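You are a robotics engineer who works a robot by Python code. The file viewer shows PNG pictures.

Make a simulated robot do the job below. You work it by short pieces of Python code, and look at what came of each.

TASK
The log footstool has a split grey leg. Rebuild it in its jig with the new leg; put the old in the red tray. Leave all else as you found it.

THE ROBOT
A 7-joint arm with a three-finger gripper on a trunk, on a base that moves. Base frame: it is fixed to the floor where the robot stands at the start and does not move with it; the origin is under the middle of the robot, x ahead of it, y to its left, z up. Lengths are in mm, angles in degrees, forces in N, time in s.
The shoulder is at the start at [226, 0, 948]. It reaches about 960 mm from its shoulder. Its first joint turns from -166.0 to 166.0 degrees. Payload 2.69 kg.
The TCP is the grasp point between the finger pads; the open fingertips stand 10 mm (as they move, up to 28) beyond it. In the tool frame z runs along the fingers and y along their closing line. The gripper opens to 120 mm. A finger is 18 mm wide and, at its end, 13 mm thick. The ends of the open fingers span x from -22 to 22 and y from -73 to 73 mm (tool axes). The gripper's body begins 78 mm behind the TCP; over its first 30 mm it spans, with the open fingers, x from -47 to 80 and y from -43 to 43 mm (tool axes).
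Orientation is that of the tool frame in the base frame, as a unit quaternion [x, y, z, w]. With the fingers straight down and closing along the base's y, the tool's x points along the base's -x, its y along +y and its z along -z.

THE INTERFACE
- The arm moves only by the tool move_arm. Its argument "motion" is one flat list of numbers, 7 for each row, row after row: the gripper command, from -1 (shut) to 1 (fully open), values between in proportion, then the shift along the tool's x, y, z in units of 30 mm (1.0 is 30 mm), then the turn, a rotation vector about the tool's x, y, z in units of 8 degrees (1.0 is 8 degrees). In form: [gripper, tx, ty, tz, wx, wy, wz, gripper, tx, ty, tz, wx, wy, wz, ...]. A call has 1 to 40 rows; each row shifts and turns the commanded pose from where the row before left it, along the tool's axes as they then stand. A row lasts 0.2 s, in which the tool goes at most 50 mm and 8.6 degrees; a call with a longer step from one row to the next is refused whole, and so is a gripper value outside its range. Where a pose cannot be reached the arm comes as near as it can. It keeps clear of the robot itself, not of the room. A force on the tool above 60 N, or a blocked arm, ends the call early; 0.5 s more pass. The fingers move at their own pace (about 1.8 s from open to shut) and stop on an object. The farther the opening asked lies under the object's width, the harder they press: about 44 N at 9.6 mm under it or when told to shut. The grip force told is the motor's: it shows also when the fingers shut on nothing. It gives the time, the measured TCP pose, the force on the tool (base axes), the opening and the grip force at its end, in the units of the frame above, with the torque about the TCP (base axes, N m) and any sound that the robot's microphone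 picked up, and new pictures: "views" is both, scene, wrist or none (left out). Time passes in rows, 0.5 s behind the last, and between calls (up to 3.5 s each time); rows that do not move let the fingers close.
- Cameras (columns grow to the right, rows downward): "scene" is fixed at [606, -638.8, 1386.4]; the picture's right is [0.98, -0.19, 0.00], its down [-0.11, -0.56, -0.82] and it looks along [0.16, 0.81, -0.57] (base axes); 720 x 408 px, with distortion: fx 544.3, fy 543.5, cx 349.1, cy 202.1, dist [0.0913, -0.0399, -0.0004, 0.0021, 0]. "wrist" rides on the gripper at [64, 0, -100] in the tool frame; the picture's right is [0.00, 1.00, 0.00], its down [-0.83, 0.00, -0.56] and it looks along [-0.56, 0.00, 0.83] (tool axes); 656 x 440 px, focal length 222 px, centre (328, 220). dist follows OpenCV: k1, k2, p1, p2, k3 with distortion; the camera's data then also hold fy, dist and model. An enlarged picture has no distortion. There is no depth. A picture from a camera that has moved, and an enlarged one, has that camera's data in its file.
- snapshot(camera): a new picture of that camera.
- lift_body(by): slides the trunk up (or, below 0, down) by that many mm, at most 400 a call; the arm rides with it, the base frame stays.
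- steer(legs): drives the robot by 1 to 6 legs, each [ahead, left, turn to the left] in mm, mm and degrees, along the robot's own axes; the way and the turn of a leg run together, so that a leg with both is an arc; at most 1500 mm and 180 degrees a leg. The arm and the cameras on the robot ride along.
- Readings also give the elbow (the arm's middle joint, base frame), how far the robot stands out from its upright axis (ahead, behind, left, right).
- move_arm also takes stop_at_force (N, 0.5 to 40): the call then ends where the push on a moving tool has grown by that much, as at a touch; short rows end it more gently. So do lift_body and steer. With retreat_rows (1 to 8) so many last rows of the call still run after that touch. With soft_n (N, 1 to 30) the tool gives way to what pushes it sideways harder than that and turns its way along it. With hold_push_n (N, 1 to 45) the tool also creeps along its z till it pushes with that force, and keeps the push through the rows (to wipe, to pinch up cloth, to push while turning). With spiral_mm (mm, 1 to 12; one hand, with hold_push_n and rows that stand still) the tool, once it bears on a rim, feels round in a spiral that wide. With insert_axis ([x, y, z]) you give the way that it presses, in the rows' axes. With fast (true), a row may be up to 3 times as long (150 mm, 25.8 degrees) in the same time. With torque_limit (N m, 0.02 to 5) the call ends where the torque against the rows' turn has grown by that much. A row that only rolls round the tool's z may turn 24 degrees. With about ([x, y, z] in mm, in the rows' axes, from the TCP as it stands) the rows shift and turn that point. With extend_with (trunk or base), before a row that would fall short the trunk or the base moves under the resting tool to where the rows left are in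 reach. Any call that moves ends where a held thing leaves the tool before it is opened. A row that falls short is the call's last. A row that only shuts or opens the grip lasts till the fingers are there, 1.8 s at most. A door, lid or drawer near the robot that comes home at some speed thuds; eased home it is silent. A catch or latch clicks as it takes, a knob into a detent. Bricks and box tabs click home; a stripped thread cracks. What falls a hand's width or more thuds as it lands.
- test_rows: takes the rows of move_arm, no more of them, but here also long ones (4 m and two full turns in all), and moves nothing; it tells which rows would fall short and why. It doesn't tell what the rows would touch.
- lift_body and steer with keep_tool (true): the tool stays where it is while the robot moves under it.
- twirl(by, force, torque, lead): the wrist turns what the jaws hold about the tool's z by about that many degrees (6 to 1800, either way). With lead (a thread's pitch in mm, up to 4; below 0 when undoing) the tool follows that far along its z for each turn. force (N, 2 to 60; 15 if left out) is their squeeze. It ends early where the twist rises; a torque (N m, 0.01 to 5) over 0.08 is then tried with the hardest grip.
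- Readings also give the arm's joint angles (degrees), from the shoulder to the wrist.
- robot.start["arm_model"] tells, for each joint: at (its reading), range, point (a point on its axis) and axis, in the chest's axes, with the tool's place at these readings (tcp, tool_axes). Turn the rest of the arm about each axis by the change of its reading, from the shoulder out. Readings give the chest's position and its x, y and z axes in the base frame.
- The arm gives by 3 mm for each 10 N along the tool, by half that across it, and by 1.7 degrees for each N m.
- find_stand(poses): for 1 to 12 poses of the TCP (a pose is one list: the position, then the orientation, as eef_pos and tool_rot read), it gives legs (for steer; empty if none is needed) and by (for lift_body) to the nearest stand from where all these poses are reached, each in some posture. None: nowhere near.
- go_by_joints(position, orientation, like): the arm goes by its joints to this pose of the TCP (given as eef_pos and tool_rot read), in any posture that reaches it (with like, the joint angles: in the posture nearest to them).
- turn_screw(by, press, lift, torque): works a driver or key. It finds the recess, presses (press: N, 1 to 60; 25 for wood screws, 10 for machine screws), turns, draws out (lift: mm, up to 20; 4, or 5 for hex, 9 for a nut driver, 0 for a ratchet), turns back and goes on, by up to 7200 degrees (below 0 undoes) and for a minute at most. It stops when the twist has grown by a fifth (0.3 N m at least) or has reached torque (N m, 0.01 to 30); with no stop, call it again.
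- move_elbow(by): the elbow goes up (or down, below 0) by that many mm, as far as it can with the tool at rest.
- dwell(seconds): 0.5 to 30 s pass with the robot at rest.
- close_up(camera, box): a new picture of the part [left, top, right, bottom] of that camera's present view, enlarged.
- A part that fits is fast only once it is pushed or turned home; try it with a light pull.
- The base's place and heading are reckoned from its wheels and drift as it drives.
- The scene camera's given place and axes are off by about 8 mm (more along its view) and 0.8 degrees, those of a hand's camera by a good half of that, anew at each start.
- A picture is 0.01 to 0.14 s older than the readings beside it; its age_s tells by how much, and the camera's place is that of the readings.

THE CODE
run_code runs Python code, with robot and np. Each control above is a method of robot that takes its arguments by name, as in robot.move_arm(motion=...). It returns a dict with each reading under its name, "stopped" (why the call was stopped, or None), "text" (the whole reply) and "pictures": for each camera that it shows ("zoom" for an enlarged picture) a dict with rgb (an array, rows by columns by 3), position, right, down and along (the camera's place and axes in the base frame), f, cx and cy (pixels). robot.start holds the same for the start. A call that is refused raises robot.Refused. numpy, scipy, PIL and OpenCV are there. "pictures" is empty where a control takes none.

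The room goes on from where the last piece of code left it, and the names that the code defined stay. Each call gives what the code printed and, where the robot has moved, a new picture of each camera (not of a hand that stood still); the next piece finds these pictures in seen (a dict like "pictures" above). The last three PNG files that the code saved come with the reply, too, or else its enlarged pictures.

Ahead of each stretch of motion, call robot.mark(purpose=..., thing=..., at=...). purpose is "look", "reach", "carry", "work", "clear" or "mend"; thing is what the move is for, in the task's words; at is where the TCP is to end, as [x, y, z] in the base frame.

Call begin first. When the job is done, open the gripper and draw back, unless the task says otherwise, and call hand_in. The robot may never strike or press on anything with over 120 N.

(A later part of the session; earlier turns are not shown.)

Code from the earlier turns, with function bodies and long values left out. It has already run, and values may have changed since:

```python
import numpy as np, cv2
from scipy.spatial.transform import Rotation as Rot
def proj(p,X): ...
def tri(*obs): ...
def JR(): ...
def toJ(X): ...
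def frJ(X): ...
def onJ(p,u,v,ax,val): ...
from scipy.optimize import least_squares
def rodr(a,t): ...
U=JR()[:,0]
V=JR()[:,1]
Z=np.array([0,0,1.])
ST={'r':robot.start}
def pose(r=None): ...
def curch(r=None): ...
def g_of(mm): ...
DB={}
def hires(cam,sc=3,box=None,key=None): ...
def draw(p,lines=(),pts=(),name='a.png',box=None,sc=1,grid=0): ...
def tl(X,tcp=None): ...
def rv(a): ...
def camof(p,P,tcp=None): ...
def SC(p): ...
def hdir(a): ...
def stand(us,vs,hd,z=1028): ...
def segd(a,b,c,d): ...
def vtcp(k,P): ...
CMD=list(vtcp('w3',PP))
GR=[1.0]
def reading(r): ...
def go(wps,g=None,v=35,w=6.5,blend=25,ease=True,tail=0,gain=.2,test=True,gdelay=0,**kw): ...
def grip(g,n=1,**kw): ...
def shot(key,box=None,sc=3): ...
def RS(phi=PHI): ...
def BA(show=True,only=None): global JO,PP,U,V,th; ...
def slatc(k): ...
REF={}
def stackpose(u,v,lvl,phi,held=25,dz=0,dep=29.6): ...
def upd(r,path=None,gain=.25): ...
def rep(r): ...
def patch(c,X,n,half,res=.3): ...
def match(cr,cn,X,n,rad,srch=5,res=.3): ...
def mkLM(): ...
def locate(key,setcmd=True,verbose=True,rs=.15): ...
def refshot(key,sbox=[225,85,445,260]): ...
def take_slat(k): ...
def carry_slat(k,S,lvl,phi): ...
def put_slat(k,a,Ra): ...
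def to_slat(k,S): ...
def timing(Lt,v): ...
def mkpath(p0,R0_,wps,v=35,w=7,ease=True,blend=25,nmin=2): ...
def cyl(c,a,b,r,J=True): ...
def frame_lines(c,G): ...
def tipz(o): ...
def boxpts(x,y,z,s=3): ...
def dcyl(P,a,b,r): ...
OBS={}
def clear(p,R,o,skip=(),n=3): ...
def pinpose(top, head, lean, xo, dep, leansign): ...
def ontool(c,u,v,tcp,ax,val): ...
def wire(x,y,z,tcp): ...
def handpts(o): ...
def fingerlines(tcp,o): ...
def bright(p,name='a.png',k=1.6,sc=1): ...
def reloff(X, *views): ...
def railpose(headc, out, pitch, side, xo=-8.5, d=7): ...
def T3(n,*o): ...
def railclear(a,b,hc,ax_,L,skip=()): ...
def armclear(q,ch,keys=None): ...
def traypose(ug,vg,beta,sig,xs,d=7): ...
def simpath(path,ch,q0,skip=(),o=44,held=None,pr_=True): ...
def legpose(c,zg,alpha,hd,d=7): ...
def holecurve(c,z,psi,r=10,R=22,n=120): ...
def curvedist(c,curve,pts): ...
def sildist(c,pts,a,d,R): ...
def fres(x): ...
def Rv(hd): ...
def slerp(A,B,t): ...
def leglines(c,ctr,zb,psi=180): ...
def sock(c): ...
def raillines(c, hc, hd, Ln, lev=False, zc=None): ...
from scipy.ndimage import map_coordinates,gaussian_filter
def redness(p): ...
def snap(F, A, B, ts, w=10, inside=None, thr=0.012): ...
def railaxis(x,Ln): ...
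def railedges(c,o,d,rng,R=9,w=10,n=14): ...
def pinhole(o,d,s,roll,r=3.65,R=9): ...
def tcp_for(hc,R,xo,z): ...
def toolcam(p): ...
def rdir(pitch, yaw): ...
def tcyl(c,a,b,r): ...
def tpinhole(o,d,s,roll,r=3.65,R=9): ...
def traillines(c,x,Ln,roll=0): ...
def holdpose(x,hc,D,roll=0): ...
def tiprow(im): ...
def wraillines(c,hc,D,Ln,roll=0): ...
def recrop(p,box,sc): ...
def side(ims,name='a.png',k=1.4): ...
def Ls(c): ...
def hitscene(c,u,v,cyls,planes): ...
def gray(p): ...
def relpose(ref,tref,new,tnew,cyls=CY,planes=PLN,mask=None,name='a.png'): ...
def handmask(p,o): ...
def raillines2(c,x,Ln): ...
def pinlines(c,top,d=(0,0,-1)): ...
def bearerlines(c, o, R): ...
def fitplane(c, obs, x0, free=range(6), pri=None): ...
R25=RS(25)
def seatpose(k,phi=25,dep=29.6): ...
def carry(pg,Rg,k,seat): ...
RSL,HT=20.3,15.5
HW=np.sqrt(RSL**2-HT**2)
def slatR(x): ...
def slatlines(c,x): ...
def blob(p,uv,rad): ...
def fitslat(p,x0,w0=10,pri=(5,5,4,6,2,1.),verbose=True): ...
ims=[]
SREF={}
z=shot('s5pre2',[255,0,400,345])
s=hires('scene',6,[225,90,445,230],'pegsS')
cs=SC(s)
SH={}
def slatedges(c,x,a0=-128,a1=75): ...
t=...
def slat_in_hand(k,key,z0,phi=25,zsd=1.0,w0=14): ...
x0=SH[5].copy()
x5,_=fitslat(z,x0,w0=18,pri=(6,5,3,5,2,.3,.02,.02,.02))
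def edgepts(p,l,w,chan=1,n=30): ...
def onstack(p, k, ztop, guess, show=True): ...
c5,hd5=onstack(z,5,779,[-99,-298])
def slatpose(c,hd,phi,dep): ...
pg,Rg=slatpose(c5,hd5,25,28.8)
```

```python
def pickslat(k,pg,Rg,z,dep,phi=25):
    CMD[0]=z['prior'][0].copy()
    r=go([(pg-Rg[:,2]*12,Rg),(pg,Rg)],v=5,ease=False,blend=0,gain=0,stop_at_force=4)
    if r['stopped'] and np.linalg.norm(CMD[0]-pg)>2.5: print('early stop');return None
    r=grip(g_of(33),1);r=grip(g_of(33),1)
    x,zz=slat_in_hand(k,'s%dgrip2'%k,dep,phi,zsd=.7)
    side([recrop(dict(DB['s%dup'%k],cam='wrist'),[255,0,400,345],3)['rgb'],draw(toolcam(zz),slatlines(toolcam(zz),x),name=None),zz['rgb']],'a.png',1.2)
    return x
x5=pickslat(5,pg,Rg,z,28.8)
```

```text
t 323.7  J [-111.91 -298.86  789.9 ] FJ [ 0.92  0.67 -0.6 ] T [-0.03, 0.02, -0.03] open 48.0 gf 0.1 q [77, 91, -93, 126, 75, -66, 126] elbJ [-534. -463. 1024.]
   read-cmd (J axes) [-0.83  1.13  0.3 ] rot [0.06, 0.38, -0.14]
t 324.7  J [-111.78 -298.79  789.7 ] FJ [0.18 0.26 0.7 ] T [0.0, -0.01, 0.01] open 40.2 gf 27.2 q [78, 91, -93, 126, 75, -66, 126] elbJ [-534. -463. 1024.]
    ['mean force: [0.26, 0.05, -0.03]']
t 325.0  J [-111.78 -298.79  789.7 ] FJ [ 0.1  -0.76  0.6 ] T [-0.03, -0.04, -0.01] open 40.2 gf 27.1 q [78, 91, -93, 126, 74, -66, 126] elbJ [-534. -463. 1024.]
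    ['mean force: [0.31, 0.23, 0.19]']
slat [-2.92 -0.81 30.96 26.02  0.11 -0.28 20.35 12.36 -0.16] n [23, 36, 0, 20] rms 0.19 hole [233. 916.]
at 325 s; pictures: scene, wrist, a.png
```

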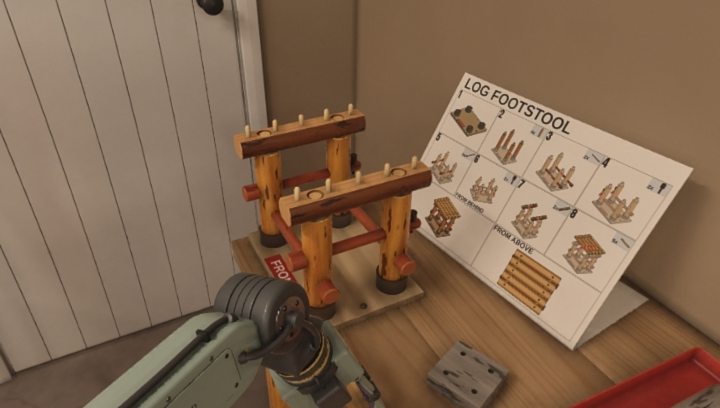

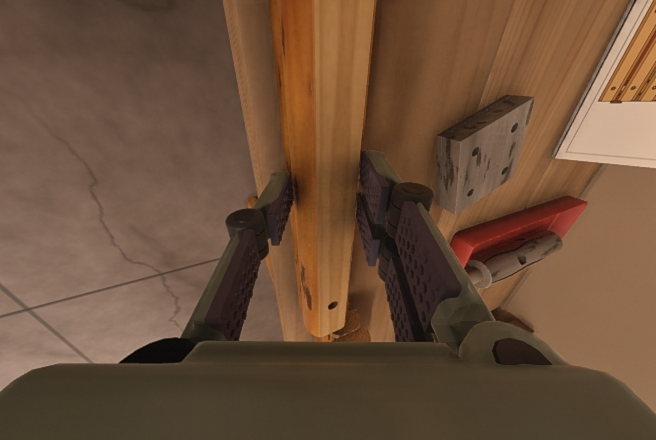

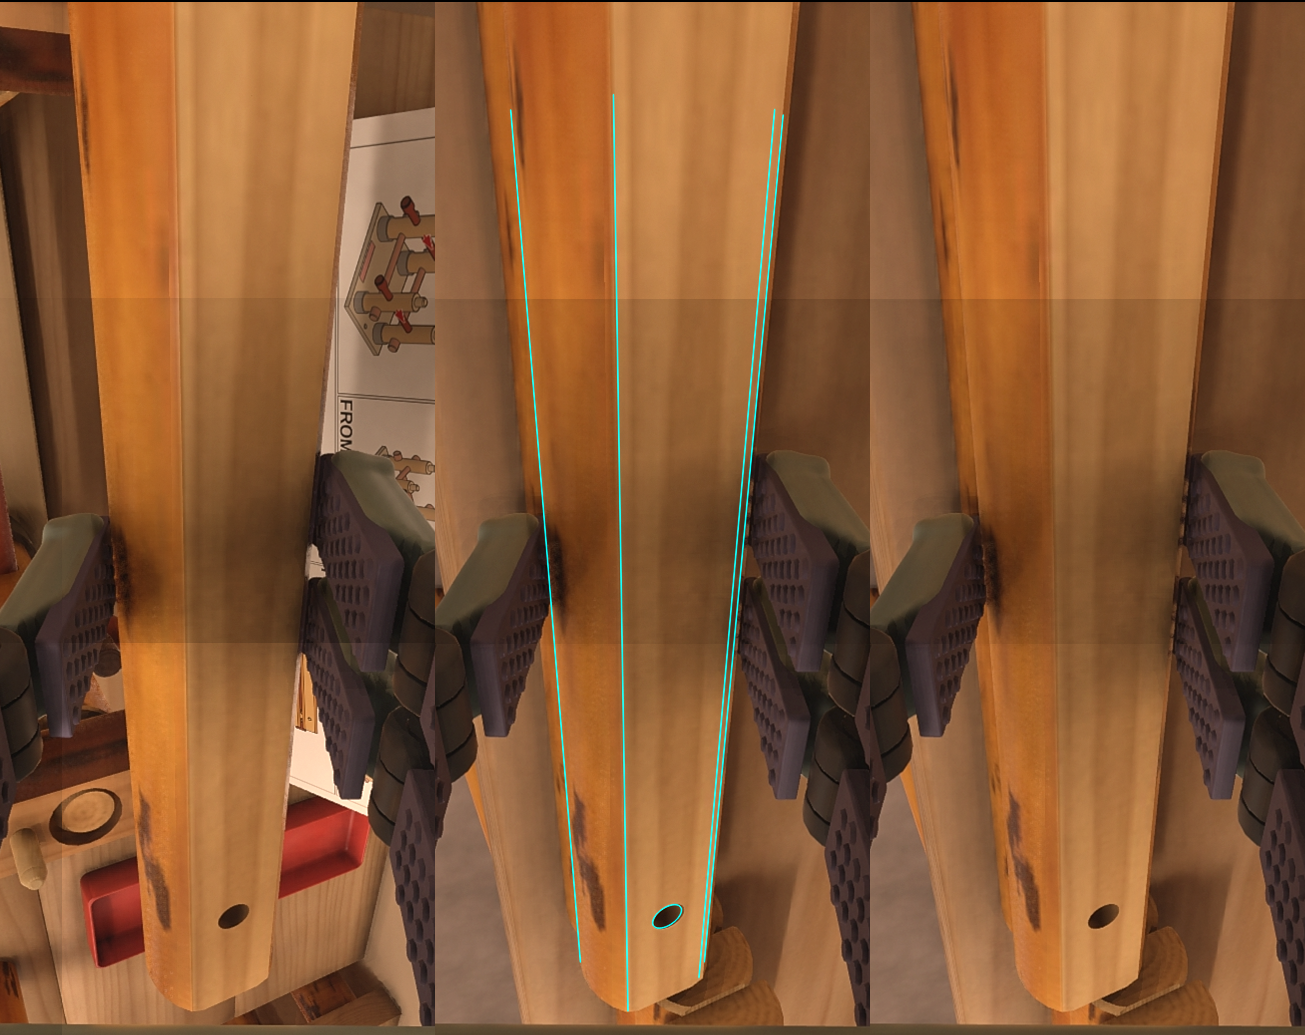

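```python
def seatfor(k,x):
    Rs=slatR(x);R=np.array([V,U,Z]).T@Rs.T;R=Rot.from_matrix(R).as_matrix()
    return frJ([(k-3)*45.9-.25,0,994.06-HT])-R@x[:3],R
def slatheld(x):
    Rs=slatR(x);return (np.array([x[:3]+Rs@np.array([a,b,c_]) for a in np.linspace(-140,140,36) for b,c_ in((-20,-4.5),(0,-4.5),(20,-4.5),(-13,15.5),(13,15.5),(-20,4),(20,4))]),0)
def carry(pg,Rg,seat,Rs,hov=23):
    up=seat+Z*hov;v0=toJ(pg)[1];u1=toJ(up)[0]
    W=[(pg+Z*48,Rg)]
    if v0>-400: W+=[(frJ([-135,v0-5,1035]),Rg),(frJ([min(-105,u1),-205,1070]),slerp(Rg,Rs,.5))]
    else: W+=[(frJ([min(-100,u1),-330,1062]),slerp(Rg,Rs,.5))]
    return W+[(up+Z*36-V*22-U*(8 if u1>-60 else 0),Rs),(up,Rs)]
xh=SH[5].copy();seat,Rs5=seatfor(5,xh);print(toJ(seat),np.degrees(Rot.from_matrix(R25.T@Rs5).as_rotvec()))
wpb=carry(CMD[0],CMD[1],seat,Rs5)
path=mkpath(CMD[0],CMD[1],wpb,v=40,w=7,blend=25)
q=simpath(path,curch(),ST['r']['joint angles'],o=40,held=slatheld(xh),skip=['stM2','stM1'])
```

```text
[  79.69    0.31 1004.84] [-0.    0.03 -0.05]
[-111, -300, 802] [77, 93, -92, 126, 76, -66, 126] 2 (24.5, 'finger', 'table') (149, 'wrist', 'bearR') (13, 'stR') 32
[-111, -300, 829] [77, 94, -88, 126, 80, -68, 126] 4 (52.4, 'finger', 'table') (147, 'fl', 'bearR') (12, 'stR') 60
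[-115, -301, 869] [78, 96, -83, 126, 85, -71, 124] 5 (92.0, 'finger', 'table') (151, 'fl', 'bearR') (19, 'lheadF') 100
[-120, -302, 909] [79, 98, -78, 125, 91, -74, 123] 5 (106.5, 'body', 'bearR') (163, 'fl', 'bearR') (43, 'legFR') 139
[-124, -303, 948] [79, 101, -72, 123, 96, -77, 122] 5 (123.0, 'body', 'bearR') (181, 'fl', 'bearR') (46, 'bearR') 179
[-129, -304, 988] [79, 103, -68, 121, 100, -80, 120] 5 (147.0, 'body', 'bearR') (204, 'fl', 'bearR') (43, 'bearR') 218
[-133, -302, 1025] [79, 105, -63, 118, 104, -83, 120] 4 (165.6, 'finger', 'bearR') (227, 'fl', 'bearR') (50, 'bearR') 256
[-126, -276, 1045] [76, 109, -62, 117, 107, -83, 123] 3 (148.0, 'finger', 'bearR') (221, 'fl', 'pegR0') (38, 'pegR0') 276
[-116, -240, 1058] [72, 112, -61, 117, 108, -83, 127] 5 (122.9, 'finger', 'bearR') (204, 'fl', 'pegR0') (33, 'pegR0') 288
[-102, -206, 1068] [65, 110, -60, 115, 105, -88, 133] 7 (98.5, 'finger', 'bearR') (191, 'fl', 'pegR0') (43, 'pegR0') 299
[-77, -176, 1069] [58, 111, -61, 112, 103, -89, 136] 7 (72.4, 'finger', 'pegR0') (174, 'fl', 'pegR0') (44, 'pegR0') 300
[-49, -147, 1068] [50, 111, -63, 108, 100, -90, 139] 7 (53.1, 'finger', 'pegR1') (162, 'fl', 'pegR0') (44, 'pegR1') 299
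[-22, -119, 1067] [43, 110, -65, 104, 97, -92, 140] 7 (35.1, 'finger', 'pegR1') (157, 'fl', 'pegR0') (43, 'pegR2') 298
[6, -90, 1066] [37, 112, -69, 99, 96, -91, 141] 6 (34.5, 'finger', 'pegR2') (155, 'fl', 'pegR1') (41, 'pegR2') 297
[34, -61, 1065] [30, 111, -70, 93, 93, -92, 141] 7 (44.0, 'finger', 'pegR2') (158, 'fl', 'pegR1') (40, 'pegR3') 296
[61, -33, 1063] [23, 111, -74, 86, 92, -91, 140] 6 (62.6, 'finger', 'pegR3') (162, 'fl', 'pegR2') (39, 'peg3') 294
[74, -14, 1051] [20, 112, -77, 84, 91, -89, 141] 3 (72.3, 'finger', 'bearR') (158, 'fl', 'pegR2') (26, 'peg4') 281
[78, -5, 1037] [19, 110, -77, 84, 89, -89, 142] 2 (73.6, 'finger', 'bearR') (150, 'fl', 'pegR2') (12, 'peg4') 267
[79, -1, 1030] [18, 110, -78, 84, 89, -88, 142] 1 (73.7, 'finger', 'bearR') (146, 'fl', 'pegR2') (5, 'peg4') 261
[80, 0, 1028] [18, 109, -78, 84, 88, -88, 142] 0 (73.0, 'finger', 'bearL') (145, 'fl', 'peg2') (3, 'peg4') 259
at 325 s; pictures: none, as the robot has not moved
```

```python
robot.mark(purpose='carry',thing='slat 5 (rear)',at=seat.tolist())
r=go(wpb,v=40,w=7,blend=25,gain=0)
```

```text
t 329.3  J [  77.2    -1.06 1030.3 ] FJ [-0.49  1.18 -0.7 ] T [-0.01, 0.05, 0.02] open 40.2 gf 27.2 q [18, 109, -77, 85, 88, -89, 142] elbJ [-249. -265. 1146.]
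   read-cmd (J axes) [-2.5  -1.37  2.46] rot [0.04, 0.25, 0.15]
at 329 s; pictures: scene, wrist
```

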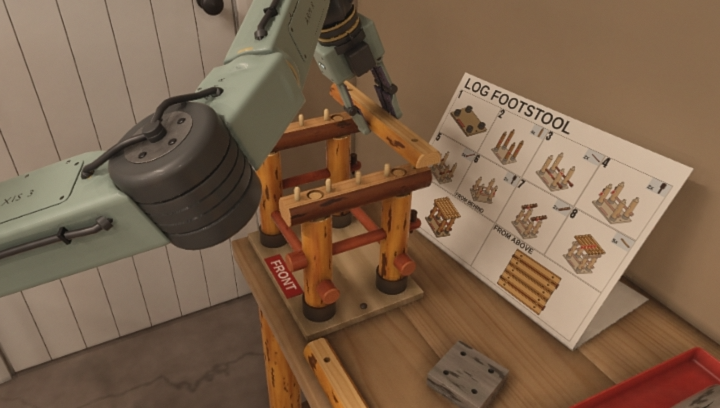

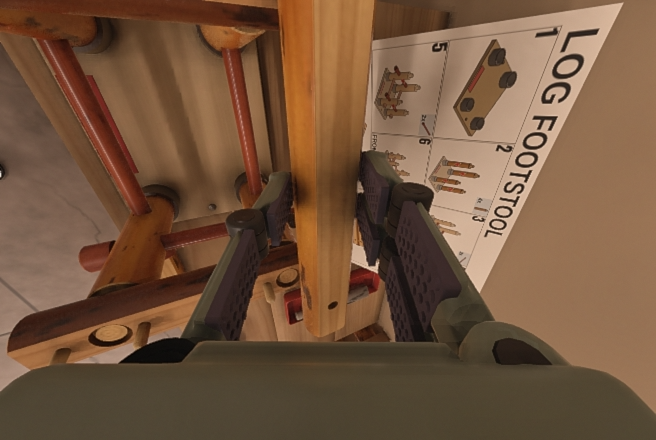

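```python
def hoverlook(k,xh,hov=23,phi=25):
    h=shot('s%dhov2'%k,[150,0,620,345]);f_=locate('s%dhov2'%k,False)
    s=hires('scene',6,[235,80,455,235],'s%dhov2S'%k);cs=SC(s)
    x0=xh.copy();x,hole=fitslat(h,x0,w0=8,pri=(3,3,.5,3,1,.3,.02,.02,.02))
    tcp=f_ or h['prior'];cw=camof(h,PP,tcp);u=(k-3)*45.9;ztop=994.06+hov
    HR=blob(s,proj(cs,frJ([u,-100.3,ztop]))[0],34);HL=blob(s,proj(cs,frJ([u,100.3,ztop]))[0],30)
    print('tool model: right',toJ(tl(x[:3]+slatR(x)@[-100.3,0,HT],tcp)),'left',toJ(tl(x[:3]+slatR(x)@[100.3,0,HT],tcp)),'up',(tcp[1]@slatR(x)[:,2])@JR())
    out={}
    if HR is not None and hole is not None:
        X,e=tri((cs,*HR),(cw,*hole));out['R']=toJ(X);print('right hole tri',toJ(X),e,'offset',toJ(X)-[u,-100.3,994.06])
    if HL is not None:
        out['L']=onJ(cs,*HL,1,(out['R'][1] if 'R' in out else -100.3)+200.6);print('left hole',out['L'],'offset',out['L']-[u-.5,100.3,994.06])
    tt=np.linspace(0,2*np.pi,30)[:,None];ring=np.c_[np.cos(tt),np.sin(tt),0*tt]
    draw(cs,[frJ([u-.25,sv*100.3,ztop]+4.5*ring) for sv in(-1,1)]+[frJ([(j-2)*45.9,sv*100.3,993.3]+2.3*ring) for j in range(k) for sv in(-1,1)],name='a.png',sc=1.1)
    draw(cw,[frJ([(j-2)*45.9,-100.3,993.3]+2.3*ring) for j in range(k)]+[frJ([u,-100.3,ztop]+4.5*ring)]+[frJ([su*66.3,-100.3,974]+12*ring) for su in(-1,1)],name='b.png',box=[200,700,900,1035],sc=2)
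    return out,x
out,x_=hoverlook(5,xh)
```

```text
locate s5hov2 J [  78.14    0.61 1028.49] fit-cmd [-1.55  0.3   0.65] rot [0.07, 0.16, 0.0] sd [0.99, 0.67, 0.82] S0(0.1) S1(0.2) S2(0.1) S7(0.1)
slat [ 0.35 -0.36 28.68 25.02  0.1  -0.23 20.36 12.35 -0.16] n [22, 36, 0, 20] rms 0.26 hole [548. 916.]
tool model: right [  89.82  -99.24 1017.86] left [  90.03  101.36 1017.81] up [0. 0. 1.]
right hole tri [  89.93  -98.79 1018.39] [0.3, 0.3] offset [-1.87  1.51 24.33]
at 329 s; pictures: a.png, b.png
```

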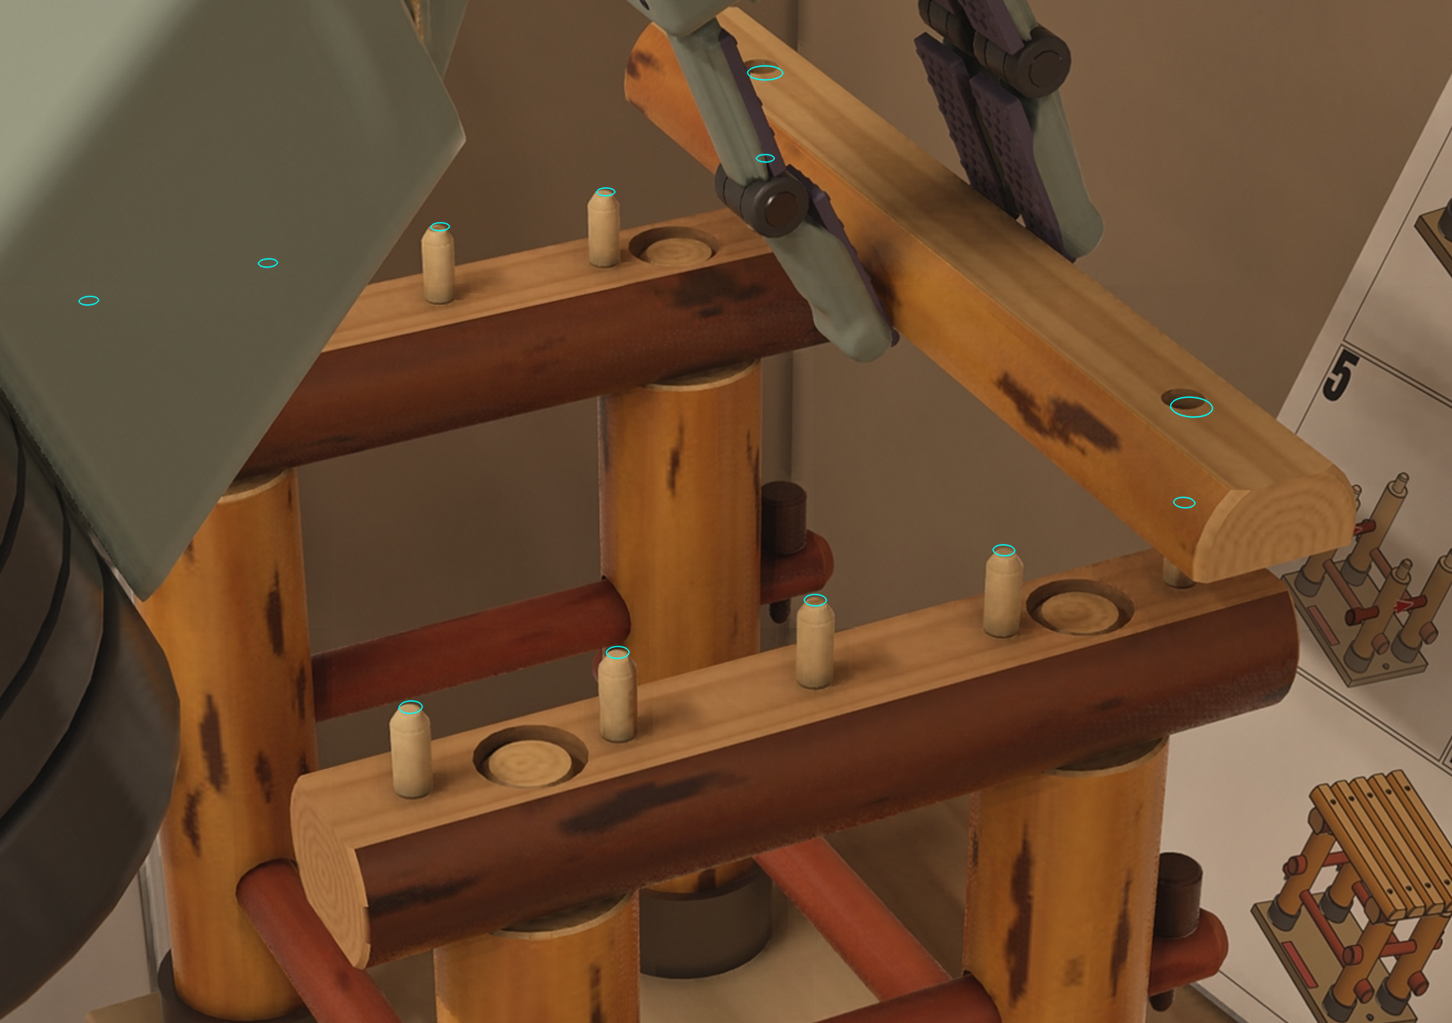

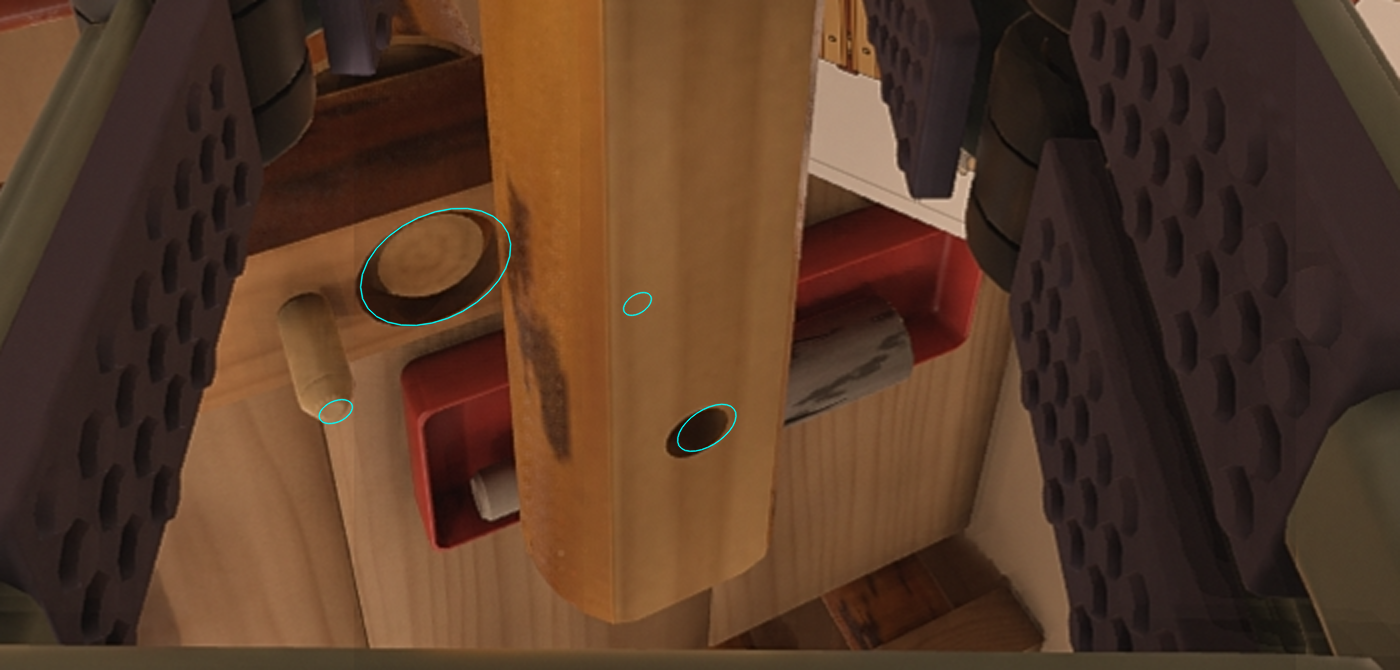

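```python
def setslat(k,du,dv,dyaw,down,f=5):
    pa=CMD[0]+U*du+V*dv;Rn=rodr(Z,np.radians(dyaw))@CMD[1];z0=toJ(pose()[0])[2]
    r=go([(pa-Z*2.5,Rn),(pa-Z*down,Rn)],v=3,ease=False,blend=0,gain=0,stop_at_force=f);print('went down',z0-toJ(pose()[0])[2])
    s=hires('scene',6,[235,80,455,235],'s%din2S'%k);cs=SC(s);u=(k-3)*45.9
    tt=np.linspace(0,2*np.pi,30)[:,None];ring=np.c_[np.cos(tt),np.sin(tt),0*tt]
    draw(cs,[frJ([u-.25,sv*100.3,994.06]+4.5*ring) for sv in(-1,1)],name='a.png',sc=1.1)
    h=shot('s%din2'%k,[255,0,400,345]);side([recrop(dict(DB['s%dgrip'%k],cam='wrist'),[270,250,390,345],6)['rgb'],recrop(h,[270,250,390,345],6)['rgb']],'b.png',1.3)
    return r
r=setslat(5,1.05,-1.2,.2,26)
```

```text
t 331.4  J [  79.37   -1.47 1003.7 ] FJ [-0.7  -0.63  1.5 ] T [-0.05, 0.0, 0.03] open 40.2 gf 27.4 q [19, 108, -79, 87, 87, -86, 144] elbJ [-249. -271. 1133.]
   read-cmd (J axes) [-1.38 -0.58  1.86] rot [-0.04, 0.27, 0.19]
went down 26.59999999999991
at 331 s; pictures: scene, wrist, a.png, b.png
```

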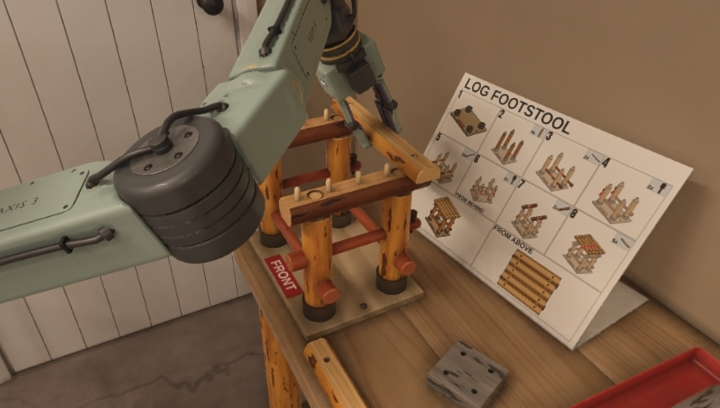

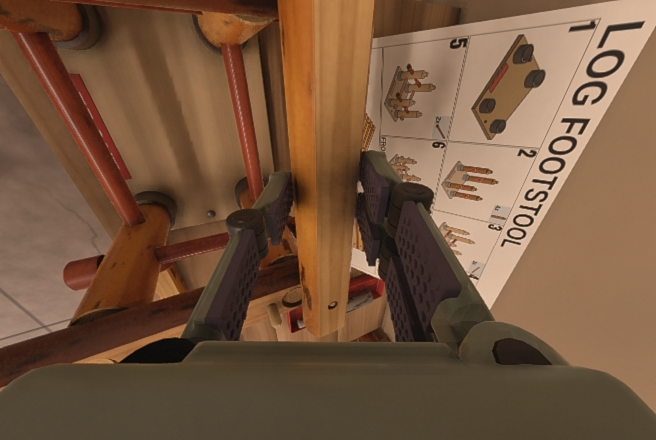

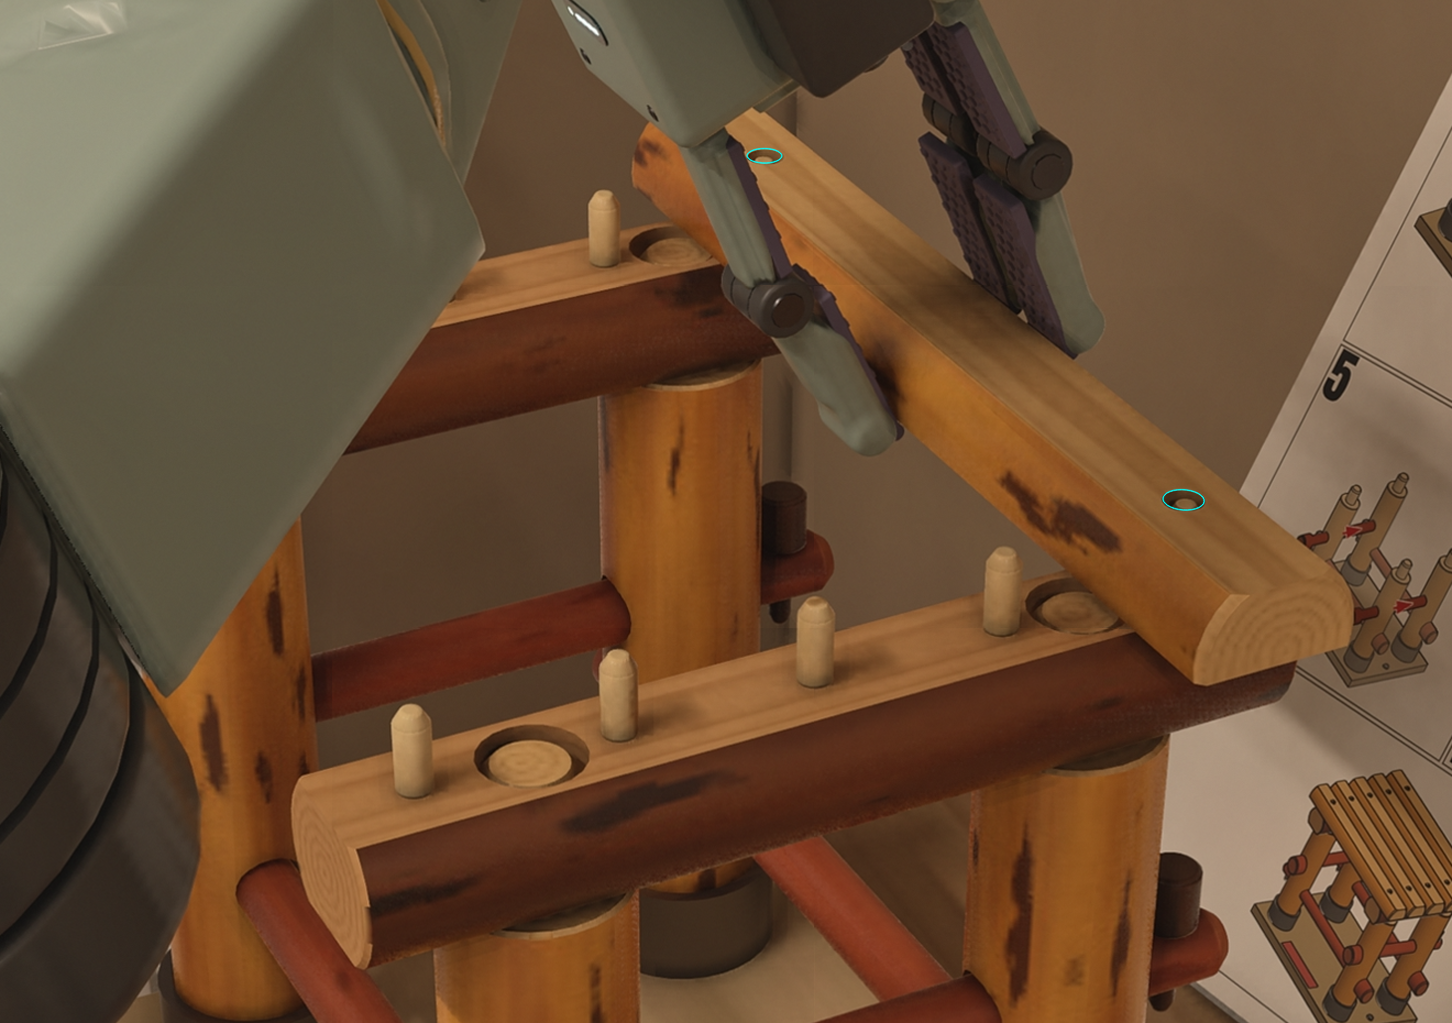

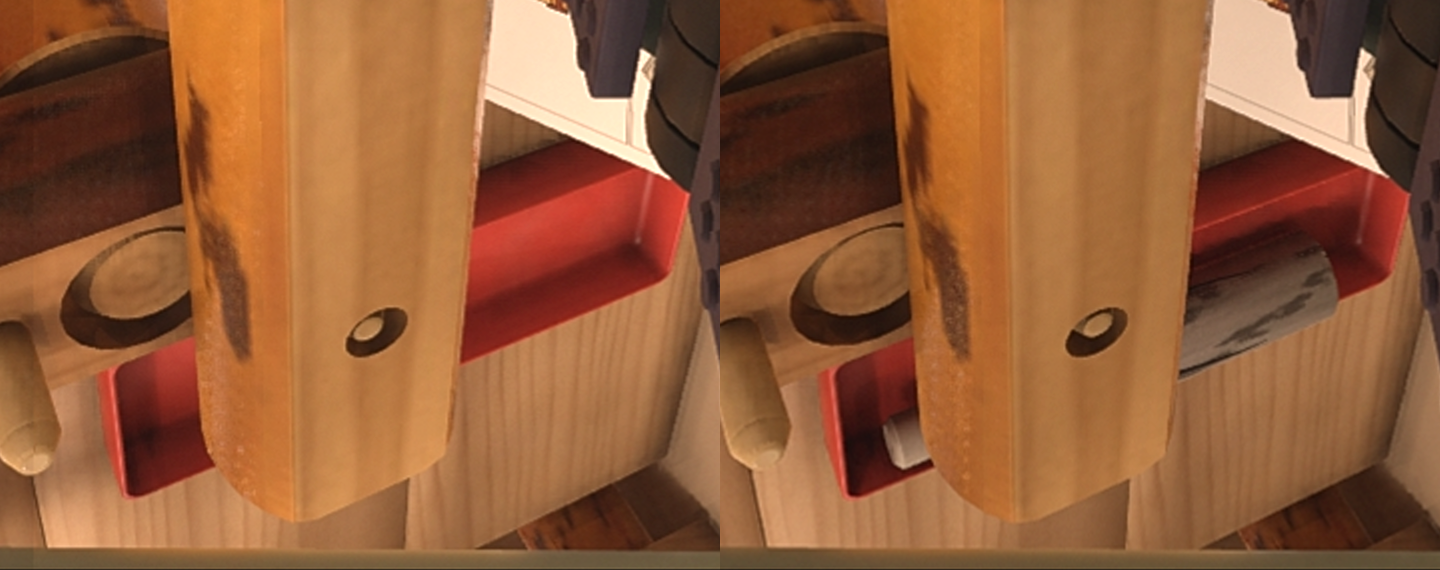

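```python
OBS['sl5']=([91.8,-140,978.5],[91.8,140,978.5],20);OBS.pop('stM2')
R15=RS(15);p4,_=REF['put4'];pc=CMD[0].copy()
def backpath(pc,Rc,pg,Rg):
    u0=toJ(pc)[0];v1=toJ(pg)[1]
    W=[(pc-Rc[:,2]*36,Rc),(frJ([max(u0-45,-125),-40,1056]),Rc)]
    if v1>-400: W+=[(frJ([-100,-195,1045]),slerp(Rc,Rg,.4))]
    else: W+=[(frJ([-110,-300,1030]),slerp(Rc,Rg,.4))]
    return W+[(pg-Rg[:,2]*90+V*6,Rg),(pg-Rg[:,2]*22,Rg)]
wpa=backpath(pc,CMD[1],p4-V*2,R15)
path=mkpath(CMD[0],CMD[1],wpa,v=42,w=7,blend=22)
q=simpath(path,curch(),ST['r']['joint angles'],o=47)
```

```text
[76, -1, 1013] [19, 108, -78, 87, 88, -87, 144] 1 (5.6, 'finger', 'sl5') (113, 'fl', 'sl5')
[63, -7, 1034] [21, 111, -77, 88, 90, -88, 144] 2 (21.1, 'finger', 'sl5') (138, 'fl', 'sl5')
[41, -33, 1051] [26, 111, -73, 92, 92, -90, 143] 5 (40.6, 'finger', 'sl5') (151, 'fl', 'pegR2')
[16, -62, 1054] [31, 108, -68, 97, 91, -94, 143] 5 (32.9, 'finger', 'pegR2') (147, 'fl', 'pegR1')
[-10, -92, 1052] [36, 105, -64, 102, 91, -98, 142] 5 (21.2, 'finger', 'pegR1') (143, 'fl', 'pegR1')
[-36, -122, 1050] [40, 101, -60, 106, 91, -102, 142] 4 (21.9, 'finger', 'pegR1') (142, 'fl', 'pegR0')
[-62, -152, 1048] [45, 99, -57, 110, 93, -103, 140] 5 (41.7, 'finger', 'pegR0') (147, 'fl', 'pegR0')
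[-88, -181, 1046] [52, 99, -56, 114, 96, -103, 138] 6 (65.8, 'finger', 'bearR') (159, 'fl', 'pegR0')
[-103, -205, 1026] [57, 97, -58, 116, 96, -101, 136] 5 (75.5, 'finger', 'bearR') (157, 'fl', 'pegR0')
[-108, -223, 991] [60, 94, -61, 119, 95, -99, 134] 3 (81.1, 'finger', 'bearR') (143, 'fl', 'pegR0')
[-114, -242, 957] [63, 92, -65, 121, 92, -97, 131] 4 (77.9, 'body', 'pegR0') (134, 'fl', 'bearR')
[-119, -260, 922] [67, 89, -69, 122, 90, -95, 128] 4 (71.7, 'body', 'bearR') (130, 'fl', 'bearR')
[-125, -279, 887] [70, 87, -73, 122, 87, -93, 126] 4 (79.4, 'body', 'bearR') (134, 'fl', 'bearR')
[-125, -293, 851] [71, 83, -77, 122, 83, -93, 123] 5 (64.6, 'finger', 'stM1') (139, 'fl', 'bearR')
[-118, -296, 823] [71, 81, -80, 121, 79, -90, 122] 4 (36.9, 'finger', 'stM1') (139, 'fl', 'bearR')
[-114, -297, 806] [71, 80, -82, 120, 78, -89, 122] 2 (21.1, 'finger', 'stM1') (135, 'wrist', 'bearR')
[-112, -298, 798] [71, 80, -83, 120, 77, -88, 121] 1 (14.6, 'finger', 'stM1') (130, 'fl', 'stM1')
[-111, -298, 796] [71, 80, -84, 120, 76, -88, 121] 0 (12.7, 'finger', 'stM1') (127, 'fl', 'stM1')
at 331 s; pictures: none, as the robot has not moved
```

```python
robot.mark(purpose='clear',thing='slat 5 (rear)',at=wpa[0][0].tolist())
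r=grip(g_of(47),1)
robot.mark(purpose='reach',thing='slat 4',at=p4.tolist())
r=go(wpa,v=42,w=7,blend=22,gain=0)
```

```text
t 332.1  J [  79.45   -1.91 1004.5 ] FJ [-0.05 -0.19  0.  ] T [-0.03, -0.01, -0.02] open 47.1 gf 0.0 q [19, 108, -79, 87, 87, -86, 144] elbJ [-252. -270. 1137.]
    ['mean force: [-0.11, -0.28, 1.02]']
t 336.1  J [-112.46 -298.6   794.8 ] FJ [0.15 0.16 1.  ] T [0.01, 0.01, 0.01] open 47.1 gf 0.1 q [71, 83, -85, 120, 78, -85, 122] elbJ [-498. -460.  977.]
   read-cmd (J axes) [-1.24 -0.37 -1.15] rot [-0.07, 0.43, 0.02]
at 336 s; pictures: scene, wrist
```

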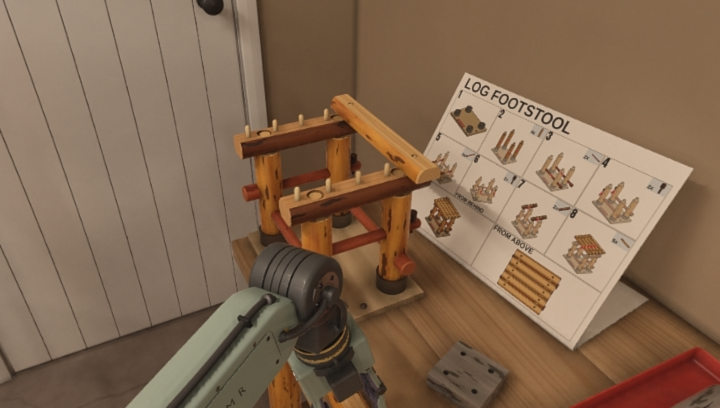

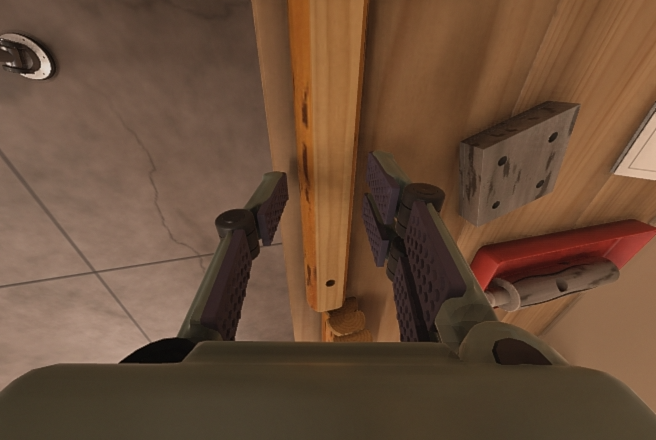

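```python
z=shot('s4pre2',[255,0,400,345]);print(toJ(z['prior'][0]))
c4,hd4=onstack(z,4,759,[-98.5,-298])
pg,Rg=slatpose(c4,hd4,15,30.8);print(toJ(pg),'move',(pg-z['prior'][0])@R15)
p=dict(DB['s4put'],cam='wrist');p=recrop(p,[255,0,400,345],3);print(onstack(p,4,759,[-98.5,-298],False),toJ(p['prior'][0]))
p=dict(DB['s5put'],cam='wrist');p=recrop(p,[255,0,400,345],3);print(onstack(p,5,779,[-98.5,-298],False),toJ(p['prior'][0]))
```

```text
[-112.12 -298.09  795.41]
on stack [ -98.1  -298.83   90.16] edge-to-hole 12.66 expected 12.44 rms 0.21 30
[-106.07 -298.85  773.25] move [-0.76  0.11 22.97]
on stack [ -97.7  -296.77   90.25] edge-to-hole 12.75 expected 12.44 rms 0.22 30
(array([ -97.7 , -296.77,  743.5 ]), np.float64(90.24552667939676)) [-106.19 -297.57  775.02]
on stack [ -98.47 -298.4    89.87] edge-to-hole 12.72 expected 12.35 rms 0.08 30
(array([ -98.47, -298.4 ,  763.5 ]), np.float64(89.87133259664313)) [-110.58 -298.19  789.98]
at 336 s; pictures: a.png
```

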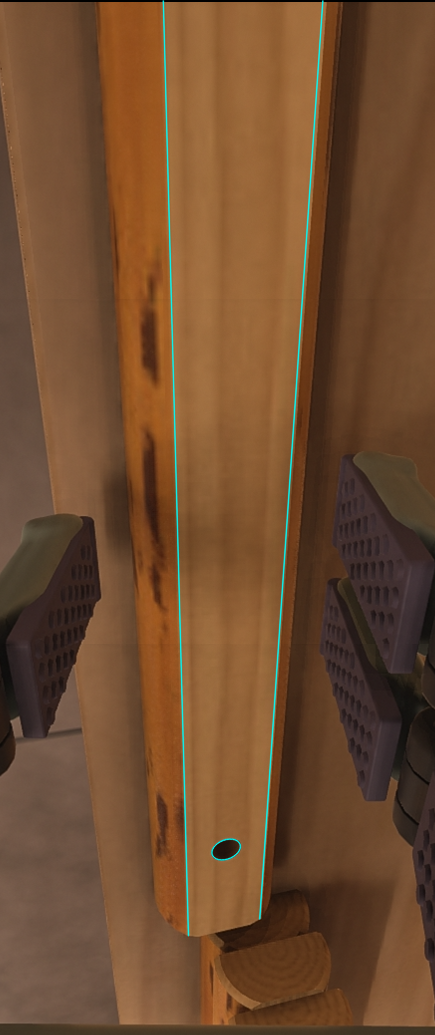

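```python
pg,Rg=slatpose(c4,hd4,14,31.5);print(toJ(pg))
GR[0]=g_of(45.5)
x4=pickslat(4,pg,Rg,z,31.5,14)
```

```text
[-105.72 -298.85  774.06]
t 338.0 STOP:stopped in row 5: the force on the tool changed by as much a J [-105.93 -297.97  774.  ] FJ [-0.76  0.63 -0.2 ] T [0.03, 0.03, 0.02] open 45.9 gf 0.0 q [70, 81, -88, 118, 76, -84, 121] elbJ [-489. -457.  969.]
   read-cmd (J axes) [-0.21  0.88 -0.06] rot [-0.15, 0.29, 0.09]
t 338.8  J [-105.91 -297.87  774.  ] FJ [-0.21  0.37 -0.6 ] T [0.01, -0.01, -0.06] open 38.7 gf 24.8 q [70, 81, -88, 118, 76, -84, 121] elbJ [-489. -457.  969.]
    ['mean force: [-0.05, 0.0, -0.03]']
t 339.1  J [-105.91 -297.87  774.  ] FJ [ 0.01  0.41 -0.4 ] T [0.03, 0.02, 0.02] open 38.7 gf 25.0 q [70, 81, -88, 118, 76, -84, 121] elbJ [-489. -457.  969.]
    ['mean force: [0.25, -0.18, 0.38]']
slat [-11.25  -0.56  35.41  14.22   0.42   2.63  20.48  12.44  -0.18] n [22, 35, 0, 18] rms 0.68 hole [223.9 909.8]
at 339 s; pictures: scene, wrist, a.png
```

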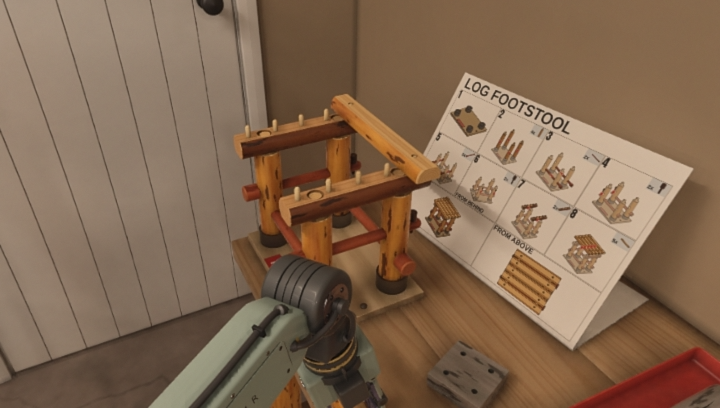

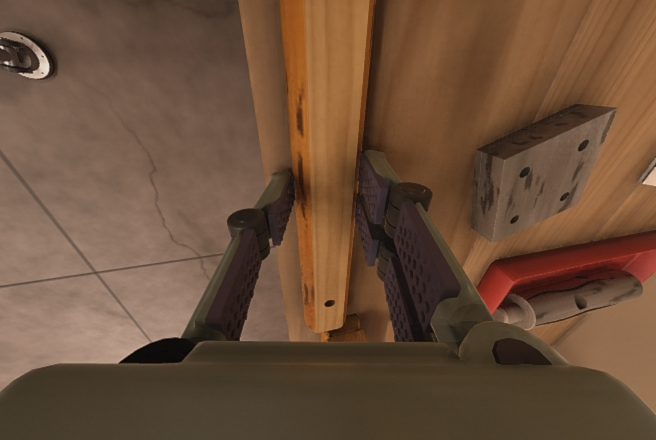

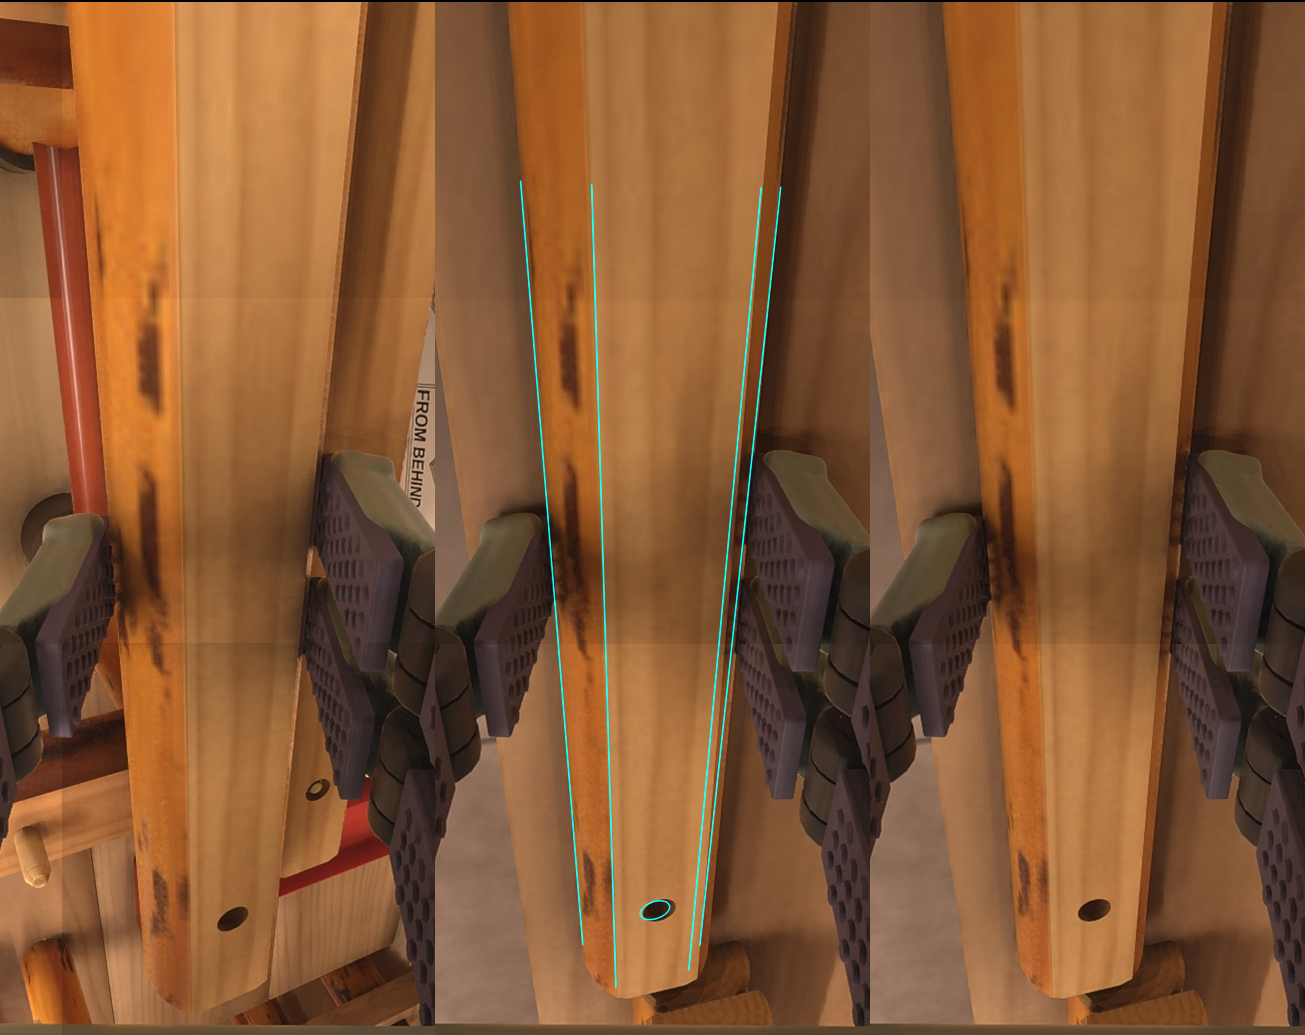

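```python
def inhand_flat(k,key,ztop,guess):
    p=DB[key];c,hd=onstack(p,k,ztop,guess,False);t,R=p['prior']
    W=np.array([hdir(hd),hdir(hd-90),Z]).T;Rt=R.T@W;x=SH[k].copy();x[:3]=R.T@(frJ(c)-t)
    s=least_squares(lambda y:(slatR(np.r_[0,0,0,y])-Rt).ravel(),[20,0,0]);x[3:6]=s.x;print('in hand',np.round(x[:6],2));return x
xh=inhand_flat(4,'s4grip2',759,c4[:2])
seat,Rs4=seatfor(4,xh);print(toJ(seat))
OBS.pop('stM1')
wpb=carry(CMD[0],CMD[1],seat,Rs4)
path=mkpath(CMD[0],CMD[1],wpb,v=40,w=7,blend=25)
q=simpath(path[5:],curch(),ST['r']['joint angles'],o=40,held=slatheld(xh))
print([clear(seat+Z*dz,Rs4,o_,n=1) for dz,o_ in((0,39),(3,39),(3,44),(4.5,44))])
def holepx(r): 
    p=r['pictures']['wrist'];return blob(p,np.array([330.,303]),9)
h0=blob(seen['wrist'],np.array([330.,303]),9)
robot.mark(purpose='carry',thing='slat 4',at=seat.tolist())
r=go([(CMD[0]+Z*30,CMD[1])],v=16,gain=0,views='wrist');h1=holepx(r);print(h0,h1)
```

```text
on stack [ -98.21 -298.62   90.3 ] edge-to-hole 12.5 expected 12.44 rms 0.12 30
in hand [-0.28 -0.41 31.86 14.09 -0.12 -0.12]
[  38.29    0.21 1009.57]
[-126, -302, 968] [69, 96, -66, 114, 99, -97, 121] 22 (132.1, 'body', 'bearR') (190, 'fl', 'bearR') (42, 'bearR') 194
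[-131, -303, 1007] [69, 99, -63, 111, 102, -99, 120] 4 (157.4, 'body', 'pegR0') (215, 'fl', 'bearR') (43, 'bearR') 233
[-131, -292, 1037] [67, 101, -60, 109, 105, -102, 121] 3 (157.9, 'finger', 'bearR') (226, 'fl', 'pegR0') (46, 'bearR') 263
[-121, -259, 1051] [64, 104, -59, 109, 106, -101, 126] 4 (132.6, 'finger', 'bearR') (211, 'fl', 'pegR0') (26, 'pegR0') 277
[-111, -224, 1063] [59, 107, -60, 108, 108, -101, 130] 4 (108.7, 'finger', 'pegR0') (199, 'fl', 'pegR0') (34, 'pegR0') 289
[-94, -190, 1070] [56, 112, -63, 106, 110, -98, 132] 5 (86.2, 'finger', 'pegR1') (187, 'fl', 'pegR0') (40, 'pegR0') 296
[-71, -159, 1070] [49, 112, -64, 102, 108, -99, 135] 7 (61.5, 'finger', 'pegR0') (174, 'fl', 'pegR0') (40, 'pegR0') 296
[-48, -127, 1069] [42, 112, -65, 99, 106, -100, 137] 7 (46.5, 'finger', 'pegR0') (168, 'fl', 'pegR0') (40, 'pegR1') 295
[-25, -96, 1069] [35, 111, -67, 94, 103, -101, 139] 7 (40.6, 'finger', 'pegR1') (167, 'fl', 'pegR1') (40, 'pegR1') 295
[-1, -65, 1069] [29, 112, -70, 89, 102, -100, 140] 6 (49.7, 'finger', 'pegR1') (169, 'fl', 'pegR1') (39, 'pegR2') 295
[21, -34, 1068] [22, 111, -71, 83, 99, -101, 140] 7 (57.4, 'finger', 'sl5') (175, 'fl', 'pegR2') (38, 'peg2') 294
[33, -14, 1055] [19, 111, -74, 81, 98, -99, 140] 3 (41.5, 'finger', 'sl5') (167, 'fl', 'sl5') (26, 'peg3') 281
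[36, -5, 1041] [18, 110, -74, 82, 97, -99, 141] 1 (27.2, 'finger', 'sl5') (153, 'fl', 'sl5') (12, 'peg3') 267
[38, -1, 1035] [17, 109, -75, 82, 96, -98, 142] 1 (20.5, 'finger', 'sl5') (146, 'fl', 'sl5') (5, 'peg3') 261
[38, 0, 1033] [17, 109, -75, 82, 96, -98, 142] 0 (18.6, 'finger', 'sl5') (145, 'fl', 'sl5') (3, 'peg3') 259
[[(-0.2, 'finger', 'sl5')], [(1.8, 'finger', 'sl5')], [(0.7, 'finger', 'sl5')], [(1.9, 'finger', 'sl5')]]
t 340.2  J [-104.98 -300.11  805.7 ] FJ [ 0.49 -0.45 -1.2 ] T [0.0, 0.01, 0.02] open 38.7 gf 24.6 q [70, 83, -84, 118, 80, -87, 121] elbJ [-485. -460.  982.]
   read-cmd (J axes) [ 0.74 -1.26  1.64] rot [-0.23, 0.21, -0.01]
[329.1  302.98] [329.17 302.97]
at 340 s; pictures: scene, wrist
```

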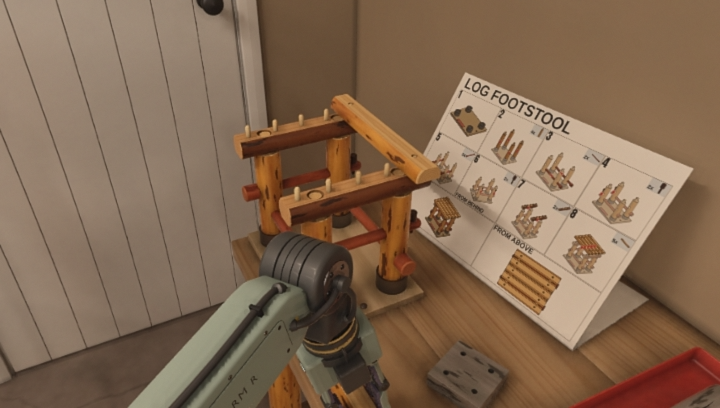

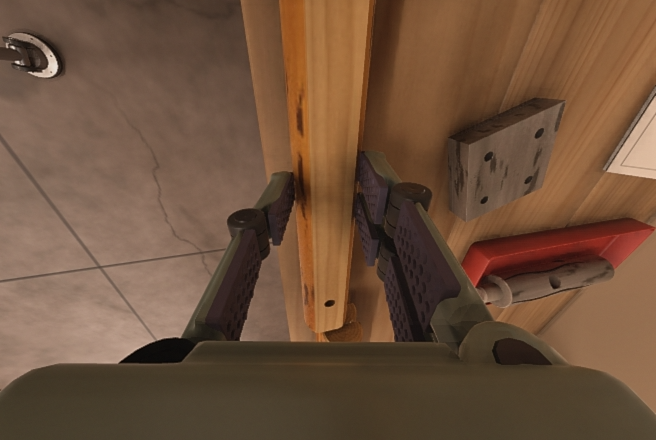

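```python
r=go(wpb[1:],v=38,w=7,blend=25,gain=0)
```

```text
t 344.6  J [  38.36   -0.47 1034.2 ] FJ [ 0.29 -0.81 -1.6 ] T [-0.03, 0.0, -0.03] open 38.7 gf 24.6 q [18, 112, -78, 82, 100, -95, 141] elbJ [-254. -258. 1165.]
   read-cmd (J axes) [ 0.07 -0.68  1.63] rot [-0.07, 0.22, -0.27]
at 345 s; pictures: scene, wrist
```

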